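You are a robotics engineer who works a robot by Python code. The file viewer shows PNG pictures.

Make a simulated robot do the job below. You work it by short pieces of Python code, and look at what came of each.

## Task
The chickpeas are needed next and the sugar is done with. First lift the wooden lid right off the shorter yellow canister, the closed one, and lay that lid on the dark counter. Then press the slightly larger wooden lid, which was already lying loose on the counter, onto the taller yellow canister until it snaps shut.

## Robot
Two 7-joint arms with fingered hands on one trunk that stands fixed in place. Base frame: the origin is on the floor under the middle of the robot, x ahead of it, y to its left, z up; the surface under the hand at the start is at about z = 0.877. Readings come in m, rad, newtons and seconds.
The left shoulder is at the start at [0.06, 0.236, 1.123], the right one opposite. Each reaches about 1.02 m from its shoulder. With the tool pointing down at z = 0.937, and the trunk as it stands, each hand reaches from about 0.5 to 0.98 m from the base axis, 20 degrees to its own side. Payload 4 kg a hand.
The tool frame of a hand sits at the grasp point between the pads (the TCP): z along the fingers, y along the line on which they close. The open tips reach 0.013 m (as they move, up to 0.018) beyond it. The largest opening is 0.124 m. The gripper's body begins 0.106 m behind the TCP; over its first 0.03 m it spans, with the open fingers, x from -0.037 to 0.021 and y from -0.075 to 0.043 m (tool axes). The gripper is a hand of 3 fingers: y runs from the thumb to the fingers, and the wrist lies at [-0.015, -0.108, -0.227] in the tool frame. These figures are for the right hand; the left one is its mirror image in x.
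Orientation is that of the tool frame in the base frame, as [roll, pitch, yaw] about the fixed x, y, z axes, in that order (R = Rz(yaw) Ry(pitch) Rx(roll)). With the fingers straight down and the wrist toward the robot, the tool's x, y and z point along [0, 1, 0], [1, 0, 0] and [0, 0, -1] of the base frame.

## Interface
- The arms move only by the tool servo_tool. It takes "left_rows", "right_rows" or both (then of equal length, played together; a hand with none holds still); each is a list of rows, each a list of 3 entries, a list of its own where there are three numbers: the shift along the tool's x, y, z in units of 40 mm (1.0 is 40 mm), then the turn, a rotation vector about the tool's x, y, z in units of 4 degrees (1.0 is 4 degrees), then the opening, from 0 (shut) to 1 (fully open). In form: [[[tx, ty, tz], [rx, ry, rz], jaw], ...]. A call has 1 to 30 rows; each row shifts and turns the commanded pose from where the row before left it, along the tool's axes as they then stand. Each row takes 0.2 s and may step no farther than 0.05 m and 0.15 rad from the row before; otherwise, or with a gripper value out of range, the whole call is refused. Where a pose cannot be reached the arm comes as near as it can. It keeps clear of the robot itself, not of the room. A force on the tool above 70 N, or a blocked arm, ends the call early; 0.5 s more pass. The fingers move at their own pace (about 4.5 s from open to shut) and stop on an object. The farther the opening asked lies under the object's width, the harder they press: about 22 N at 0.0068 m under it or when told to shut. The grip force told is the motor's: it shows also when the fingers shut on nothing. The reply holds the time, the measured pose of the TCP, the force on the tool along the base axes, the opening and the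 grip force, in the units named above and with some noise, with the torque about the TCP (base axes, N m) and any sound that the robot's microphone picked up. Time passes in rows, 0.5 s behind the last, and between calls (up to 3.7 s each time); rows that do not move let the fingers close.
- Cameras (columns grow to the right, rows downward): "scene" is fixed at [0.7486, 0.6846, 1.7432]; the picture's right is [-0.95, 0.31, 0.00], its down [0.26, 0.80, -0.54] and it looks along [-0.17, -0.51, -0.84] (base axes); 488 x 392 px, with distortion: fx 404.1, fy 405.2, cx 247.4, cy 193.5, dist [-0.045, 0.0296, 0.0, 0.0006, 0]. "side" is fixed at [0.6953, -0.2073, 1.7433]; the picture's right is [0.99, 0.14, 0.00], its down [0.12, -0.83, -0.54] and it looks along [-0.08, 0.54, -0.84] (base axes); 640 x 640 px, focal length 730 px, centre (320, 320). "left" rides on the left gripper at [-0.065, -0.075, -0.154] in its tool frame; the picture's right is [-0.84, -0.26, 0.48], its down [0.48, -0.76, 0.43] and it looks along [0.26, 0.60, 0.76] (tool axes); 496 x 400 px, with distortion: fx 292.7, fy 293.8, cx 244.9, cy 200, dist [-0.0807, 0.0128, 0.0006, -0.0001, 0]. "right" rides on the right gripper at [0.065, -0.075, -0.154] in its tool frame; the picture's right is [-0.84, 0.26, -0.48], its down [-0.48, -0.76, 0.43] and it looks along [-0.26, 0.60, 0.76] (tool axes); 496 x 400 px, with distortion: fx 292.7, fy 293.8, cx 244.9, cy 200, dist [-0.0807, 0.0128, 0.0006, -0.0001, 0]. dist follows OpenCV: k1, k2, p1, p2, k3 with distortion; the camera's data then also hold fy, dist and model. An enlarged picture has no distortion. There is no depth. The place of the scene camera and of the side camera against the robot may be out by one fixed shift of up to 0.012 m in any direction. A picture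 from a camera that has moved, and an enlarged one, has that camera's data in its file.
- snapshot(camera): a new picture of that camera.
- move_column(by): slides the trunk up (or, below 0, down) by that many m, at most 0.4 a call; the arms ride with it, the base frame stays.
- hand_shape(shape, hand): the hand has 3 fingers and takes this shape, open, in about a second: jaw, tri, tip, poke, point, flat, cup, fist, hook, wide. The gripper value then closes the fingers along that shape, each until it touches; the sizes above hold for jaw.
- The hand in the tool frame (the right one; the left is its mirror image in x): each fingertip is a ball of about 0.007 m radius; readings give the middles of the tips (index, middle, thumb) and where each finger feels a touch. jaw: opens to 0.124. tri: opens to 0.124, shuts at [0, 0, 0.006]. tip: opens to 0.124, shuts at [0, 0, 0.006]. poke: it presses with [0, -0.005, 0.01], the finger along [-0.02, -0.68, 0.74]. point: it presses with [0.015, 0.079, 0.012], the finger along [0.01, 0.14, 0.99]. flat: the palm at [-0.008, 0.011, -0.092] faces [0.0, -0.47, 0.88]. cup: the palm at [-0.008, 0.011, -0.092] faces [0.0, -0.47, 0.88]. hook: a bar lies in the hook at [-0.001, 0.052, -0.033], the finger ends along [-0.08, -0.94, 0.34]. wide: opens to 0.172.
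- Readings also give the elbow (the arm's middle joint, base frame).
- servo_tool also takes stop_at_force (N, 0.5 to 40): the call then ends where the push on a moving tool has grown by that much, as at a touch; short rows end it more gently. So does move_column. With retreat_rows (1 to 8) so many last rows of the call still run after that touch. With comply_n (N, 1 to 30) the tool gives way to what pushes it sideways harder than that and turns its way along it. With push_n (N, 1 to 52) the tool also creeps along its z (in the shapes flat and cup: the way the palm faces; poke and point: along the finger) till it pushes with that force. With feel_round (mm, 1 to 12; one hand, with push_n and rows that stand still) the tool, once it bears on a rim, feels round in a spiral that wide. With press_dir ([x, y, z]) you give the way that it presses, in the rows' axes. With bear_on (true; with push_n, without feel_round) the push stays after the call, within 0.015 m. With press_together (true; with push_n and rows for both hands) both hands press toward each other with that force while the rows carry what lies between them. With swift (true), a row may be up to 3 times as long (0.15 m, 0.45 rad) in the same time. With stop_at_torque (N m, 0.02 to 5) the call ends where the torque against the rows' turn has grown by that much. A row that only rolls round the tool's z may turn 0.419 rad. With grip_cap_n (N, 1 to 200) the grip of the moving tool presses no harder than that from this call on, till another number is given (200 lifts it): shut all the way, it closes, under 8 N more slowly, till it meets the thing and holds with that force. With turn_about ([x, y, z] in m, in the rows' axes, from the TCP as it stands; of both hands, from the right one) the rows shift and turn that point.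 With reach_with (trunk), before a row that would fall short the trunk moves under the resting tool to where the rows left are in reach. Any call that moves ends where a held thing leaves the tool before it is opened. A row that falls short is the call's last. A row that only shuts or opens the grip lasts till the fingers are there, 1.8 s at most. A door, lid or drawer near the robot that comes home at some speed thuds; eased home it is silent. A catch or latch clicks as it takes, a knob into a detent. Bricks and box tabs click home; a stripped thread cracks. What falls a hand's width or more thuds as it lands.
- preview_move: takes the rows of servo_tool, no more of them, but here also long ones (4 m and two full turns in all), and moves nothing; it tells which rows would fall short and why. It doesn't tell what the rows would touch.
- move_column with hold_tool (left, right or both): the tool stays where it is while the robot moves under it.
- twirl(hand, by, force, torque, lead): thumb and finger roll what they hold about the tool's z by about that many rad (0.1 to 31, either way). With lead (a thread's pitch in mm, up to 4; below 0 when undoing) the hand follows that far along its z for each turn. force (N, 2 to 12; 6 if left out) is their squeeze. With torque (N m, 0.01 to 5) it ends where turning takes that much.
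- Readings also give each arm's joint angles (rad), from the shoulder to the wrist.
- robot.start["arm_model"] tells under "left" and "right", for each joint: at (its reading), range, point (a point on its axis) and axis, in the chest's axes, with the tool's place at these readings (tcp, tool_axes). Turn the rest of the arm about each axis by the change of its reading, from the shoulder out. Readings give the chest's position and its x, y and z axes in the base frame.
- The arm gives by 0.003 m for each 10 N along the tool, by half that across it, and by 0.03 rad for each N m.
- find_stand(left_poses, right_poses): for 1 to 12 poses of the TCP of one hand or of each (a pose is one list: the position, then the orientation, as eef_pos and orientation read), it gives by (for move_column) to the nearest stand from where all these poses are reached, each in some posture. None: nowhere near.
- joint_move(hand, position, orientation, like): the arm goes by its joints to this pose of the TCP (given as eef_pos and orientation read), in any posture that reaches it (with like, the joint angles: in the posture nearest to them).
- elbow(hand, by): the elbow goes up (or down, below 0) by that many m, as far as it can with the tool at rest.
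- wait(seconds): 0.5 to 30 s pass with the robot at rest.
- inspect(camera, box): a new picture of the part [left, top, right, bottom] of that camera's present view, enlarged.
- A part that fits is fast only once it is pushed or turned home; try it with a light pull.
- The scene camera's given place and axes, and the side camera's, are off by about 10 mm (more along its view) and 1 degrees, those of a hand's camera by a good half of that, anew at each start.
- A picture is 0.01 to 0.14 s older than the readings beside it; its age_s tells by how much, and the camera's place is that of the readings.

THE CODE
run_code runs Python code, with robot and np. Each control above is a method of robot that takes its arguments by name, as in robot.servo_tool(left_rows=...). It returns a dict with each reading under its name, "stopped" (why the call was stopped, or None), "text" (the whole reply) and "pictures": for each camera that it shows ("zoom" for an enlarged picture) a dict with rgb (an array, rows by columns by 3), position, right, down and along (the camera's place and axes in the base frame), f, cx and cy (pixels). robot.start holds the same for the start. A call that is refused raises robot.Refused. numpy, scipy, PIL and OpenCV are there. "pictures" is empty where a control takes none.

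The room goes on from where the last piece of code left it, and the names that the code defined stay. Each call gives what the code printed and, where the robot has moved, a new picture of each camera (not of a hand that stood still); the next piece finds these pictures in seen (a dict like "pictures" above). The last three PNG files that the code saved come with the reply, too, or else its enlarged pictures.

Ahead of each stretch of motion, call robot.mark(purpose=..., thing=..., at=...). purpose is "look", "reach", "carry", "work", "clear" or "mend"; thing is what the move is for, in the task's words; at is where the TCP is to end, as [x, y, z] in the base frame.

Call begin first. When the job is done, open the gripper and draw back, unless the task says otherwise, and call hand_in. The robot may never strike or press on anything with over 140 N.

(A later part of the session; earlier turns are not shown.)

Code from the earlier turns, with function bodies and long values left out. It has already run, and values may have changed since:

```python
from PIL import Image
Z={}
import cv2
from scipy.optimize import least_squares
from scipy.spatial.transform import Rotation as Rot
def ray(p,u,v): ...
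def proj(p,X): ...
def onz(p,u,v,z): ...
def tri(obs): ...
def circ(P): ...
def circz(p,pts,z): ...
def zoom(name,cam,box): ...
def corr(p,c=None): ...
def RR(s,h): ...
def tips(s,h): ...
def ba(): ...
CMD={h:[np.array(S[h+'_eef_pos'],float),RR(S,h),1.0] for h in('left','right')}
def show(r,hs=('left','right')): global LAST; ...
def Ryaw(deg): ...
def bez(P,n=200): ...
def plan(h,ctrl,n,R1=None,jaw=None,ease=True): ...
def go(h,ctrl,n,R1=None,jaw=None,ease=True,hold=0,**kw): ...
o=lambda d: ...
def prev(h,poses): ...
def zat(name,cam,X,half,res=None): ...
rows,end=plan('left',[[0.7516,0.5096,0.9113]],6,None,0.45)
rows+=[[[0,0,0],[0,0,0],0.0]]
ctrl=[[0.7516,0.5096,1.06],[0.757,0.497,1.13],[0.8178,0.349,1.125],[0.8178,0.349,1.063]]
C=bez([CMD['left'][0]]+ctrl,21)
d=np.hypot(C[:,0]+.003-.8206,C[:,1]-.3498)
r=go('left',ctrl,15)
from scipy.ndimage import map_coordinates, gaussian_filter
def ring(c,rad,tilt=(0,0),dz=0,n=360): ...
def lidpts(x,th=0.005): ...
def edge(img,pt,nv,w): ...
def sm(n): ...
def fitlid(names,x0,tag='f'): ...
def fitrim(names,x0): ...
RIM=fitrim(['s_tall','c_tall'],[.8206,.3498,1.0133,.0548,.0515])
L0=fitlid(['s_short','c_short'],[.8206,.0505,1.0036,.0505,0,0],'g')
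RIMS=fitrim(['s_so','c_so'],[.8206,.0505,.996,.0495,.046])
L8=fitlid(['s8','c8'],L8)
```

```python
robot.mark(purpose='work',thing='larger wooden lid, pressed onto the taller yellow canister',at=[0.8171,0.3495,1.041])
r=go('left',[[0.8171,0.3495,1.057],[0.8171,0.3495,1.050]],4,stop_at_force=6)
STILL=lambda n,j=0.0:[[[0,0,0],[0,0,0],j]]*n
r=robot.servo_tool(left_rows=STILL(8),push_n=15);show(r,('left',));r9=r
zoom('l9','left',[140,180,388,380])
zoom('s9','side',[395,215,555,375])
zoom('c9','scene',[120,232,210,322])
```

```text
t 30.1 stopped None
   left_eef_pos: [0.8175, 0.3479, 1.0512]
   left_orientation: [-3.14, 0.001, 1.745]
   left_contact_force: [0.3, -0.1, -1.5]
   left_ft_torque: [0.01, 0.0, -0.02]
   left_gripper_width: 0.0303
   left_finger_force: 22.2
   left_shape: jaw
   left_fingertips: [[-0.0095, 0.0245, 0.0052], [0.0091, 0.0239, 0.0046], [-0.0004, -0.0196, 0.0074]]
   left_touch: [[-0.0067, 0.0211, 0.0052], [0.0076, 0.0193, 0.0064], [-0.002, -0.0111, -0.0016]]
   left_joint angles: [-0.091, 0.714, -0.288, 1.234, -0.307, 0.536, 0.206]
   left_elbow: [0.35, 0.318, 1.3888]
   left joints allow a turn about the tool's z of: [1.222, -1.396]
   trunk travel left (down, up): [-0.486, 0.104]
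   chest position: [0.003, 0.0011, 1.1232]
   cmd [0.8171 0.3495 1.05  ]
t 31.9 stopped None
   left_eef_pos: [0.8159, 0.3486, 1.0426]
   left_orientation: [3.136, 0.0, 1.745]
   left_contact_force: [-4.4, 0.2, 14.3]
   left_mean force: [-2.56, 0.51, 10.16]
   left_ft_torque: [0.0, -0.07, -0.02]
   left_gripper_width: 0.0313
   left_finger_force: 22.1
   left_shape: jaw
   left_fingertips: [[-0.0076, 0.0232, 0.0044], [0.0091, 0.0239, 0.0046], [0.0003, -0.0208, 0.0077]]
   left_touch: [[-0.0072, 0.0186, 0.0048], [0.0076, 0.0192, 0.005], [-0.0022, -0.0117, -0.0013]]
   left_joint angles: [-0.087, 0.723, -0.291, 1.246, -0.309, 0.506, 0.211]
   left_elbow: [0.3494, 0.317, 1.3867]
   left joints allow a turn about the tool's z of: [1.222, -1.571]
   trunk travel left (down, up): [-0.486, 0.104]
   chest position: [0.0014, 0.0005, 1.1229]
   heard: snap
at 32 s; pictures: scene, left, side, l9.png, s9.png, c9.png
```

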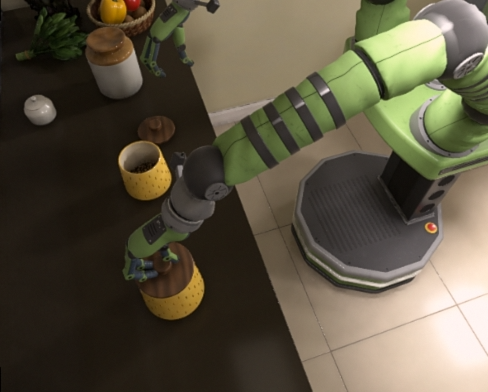

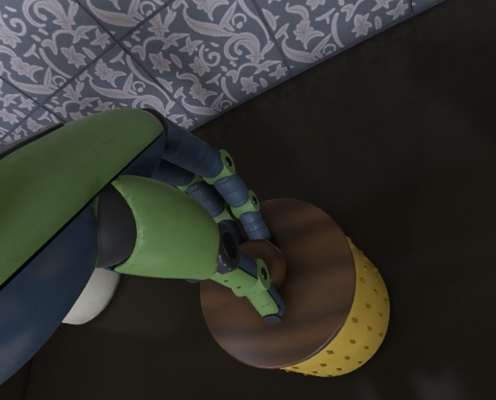

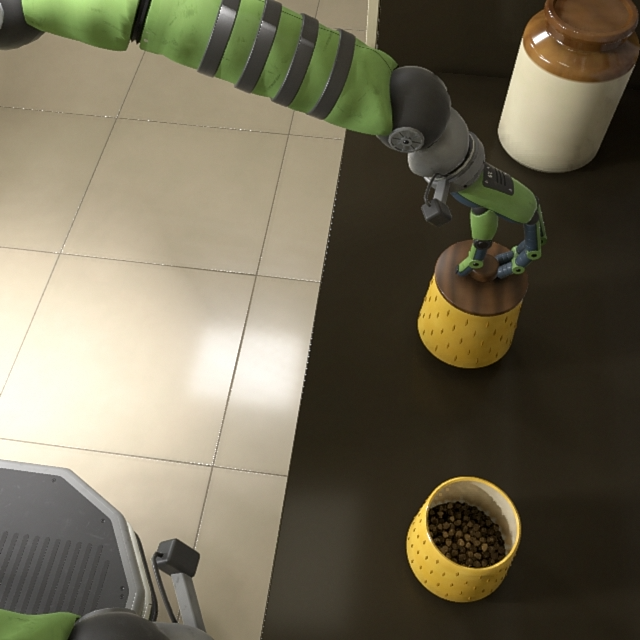

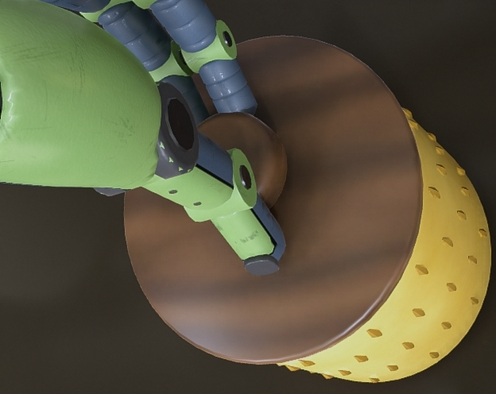

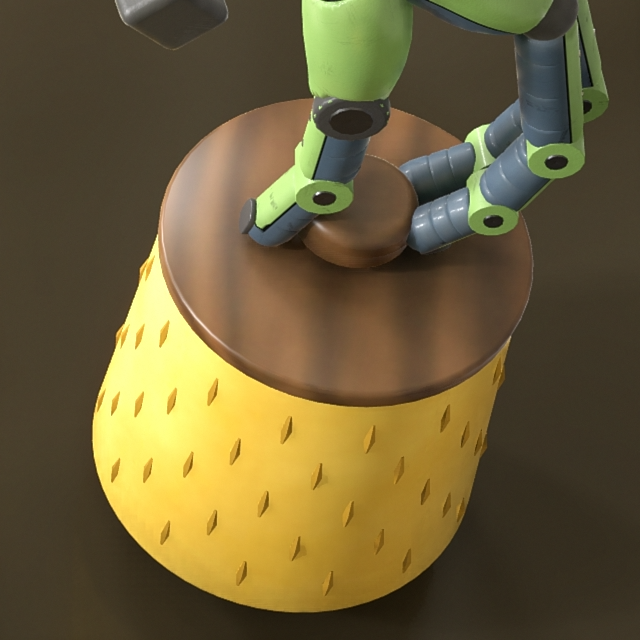

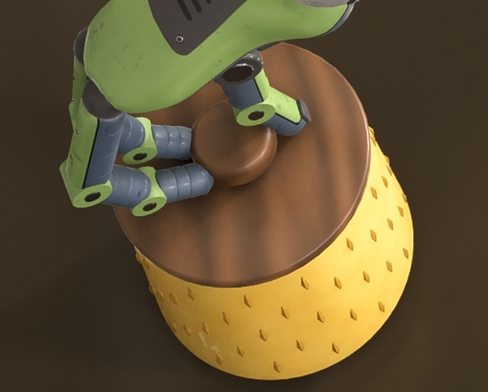

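```python
L9=fitlid(['s9','c9'],[.8205,.3498,1.0212,.0567,0,0])
print('lid - rim now',L9[:3]-RIM[:3],' closed short canister at start',L0[:3]-RIMS[:3])
print(robot.snapshot(camera='side')['text'])
```

```text
lid [0.8206 0.3496 1.0213 0.0567] tilt deg [ 0.1262 -0.0815] med 0.44820528239711166
lid - rim now [ 0.0001 -0.0002  0.0077]  closed short canister at start [0.0001 0.     0.0077]
taken
at 32 s; pictures: fs9.png, fc9.png
```

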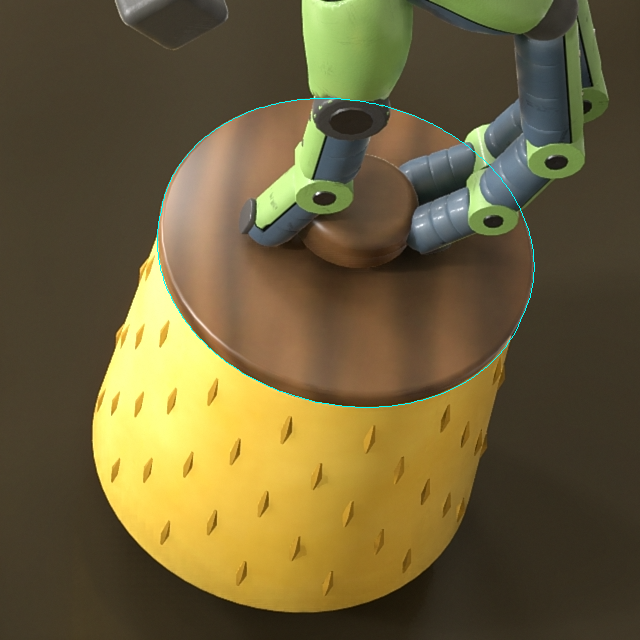

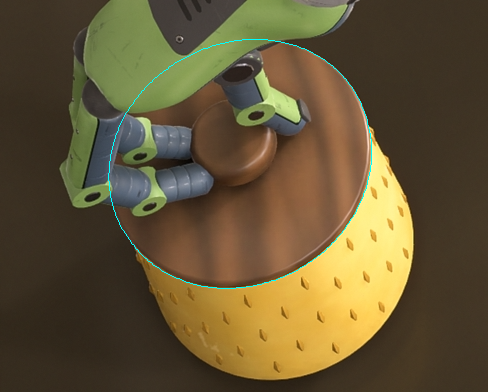

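```python
robot.mark(purpose='clear',thing='larger wooden lid on the taller yellow canister',at=[0.68,0.36,1.14])
CMD['left'][0]=np.array([0.8171,0.3495,1.042]);CMD['left'][2]=0.55
rows,end=plan('left',[[0.8171,0.3495,1.10],[0.80,0.35,1.135],[0.68,0.36,1.14]],10,None,0.55)
rows=STILL(1,0.55)+rows
r=robot.servo_tool(left_rows=rows);CMD['left']=end;show(r);r10=r
zoom('s10','side',[395,215,555,375])
zoom('c10','scene',[120,232,210,322])
L10=fitlid(['s10','c10'],L9);print(L10[:3]-RIM[:3])
zat('l10','left',[.82,.35,.98],.09)
```

```text
t 35.6 stopped None
   left_eef_pos: [0.6801, 0.3609, 1.1317]
   left_orientation: [-3.14, -0.001, 1.745]
   left_contact_force: [0.0, -0.1, 0.4]
   left_ft_torque: [0.02, 0.02, -0.04]
   left_gripper_width: 0.0675
   left_finger_force: 0.1
   left_shape: jaw
   left_fingertips: [[-0.0082, 0.0409, 0.0047], [0.0093, 0.0413, 0.0052], [0.0001, -0.0417, 0.0061]]
   left_joint angles: [-0.257, 0.311, -0.393, 1.672, -0.445, 0.52, 0.293]
   left_elbow: [0.2145, 0.3402, 1.4809]
   right_eef_pos: [0.6799, -0.1384, 1.071]
   right_orientation: [-3.139, 0.005, 1.746]
   right_contact_force: [-0.2, -0.1, -0.1]
   right_ft_torque: [0.02, -0.01, -0.02]
   right_gripper_width: 0.0632
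   right_finger_force: 0.0
   right_shape: jaw
   right_fingertips: [[0.008, 0.0381, 0.0049], [-0.0095, 0.0378, 0.0046], [0.0003, -0.0399, 0.0072]]
   right_joint angles: [-0.585, 0.496, -0.464, 1.772, -0.304, 0.342, 0.199]
   right_elbow: [0.256, -0.2498, 1.473]
   left joints allow a turn about the tool's z of: [2.269, -2.443]
   trunk travel left (down, up): [-0.486, 0.104]
   chest position: [0.0015, 0.0004, 1.1221]
lid [0.8206 0.3497 1.0213 0.0567] tilt deg [ 0.1821 -0.0636] med 0.2562958514062075
[ 0.     -0.0001  0.0077]
at 36 s; pictures: scene, left, side, fs10.png, fc10.png, l10.png
```

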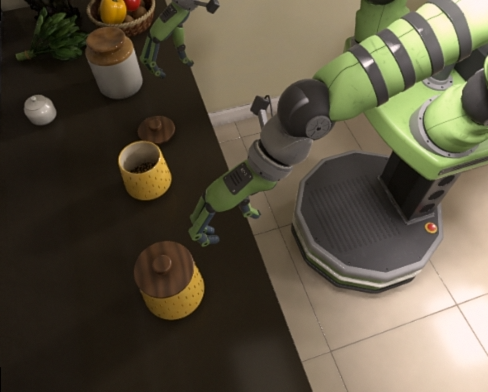

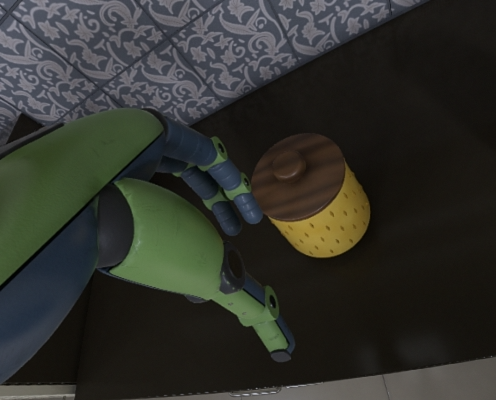

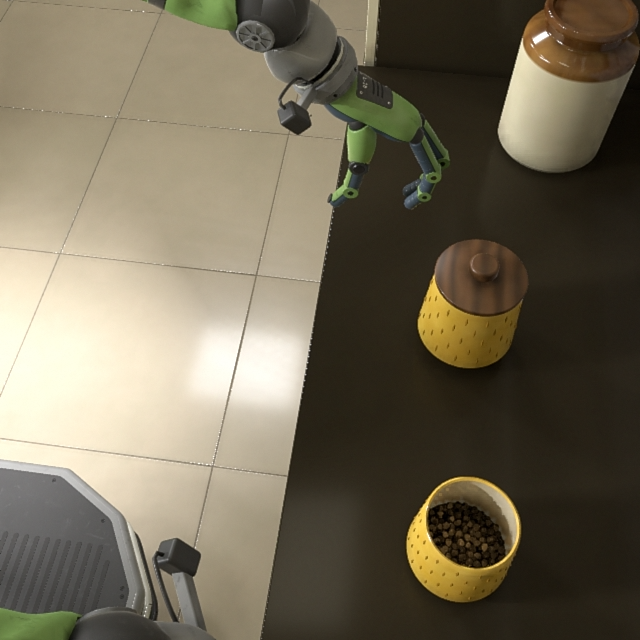

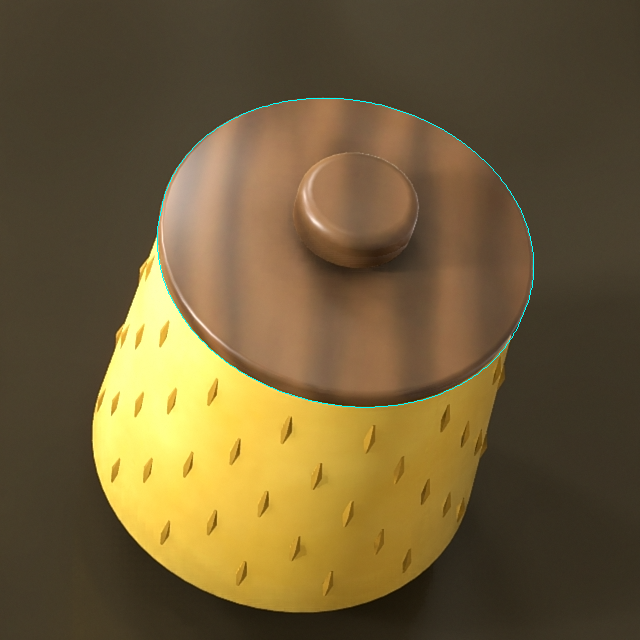

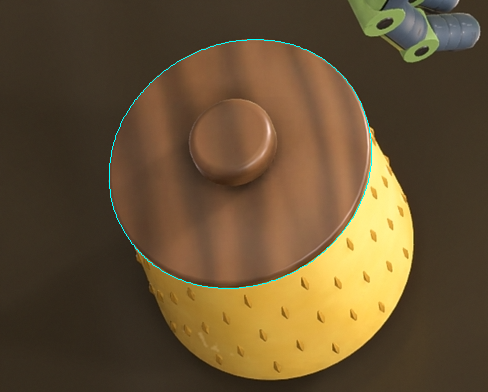

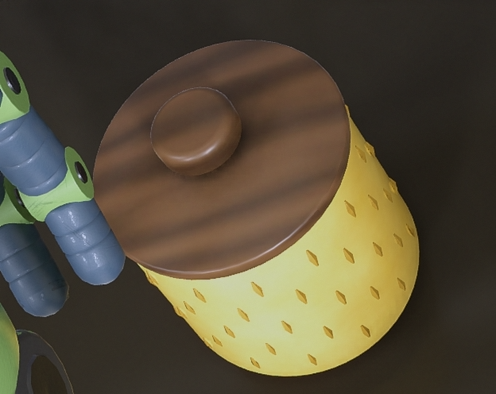

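Request:
hand_in()

```text
Handed in.
```

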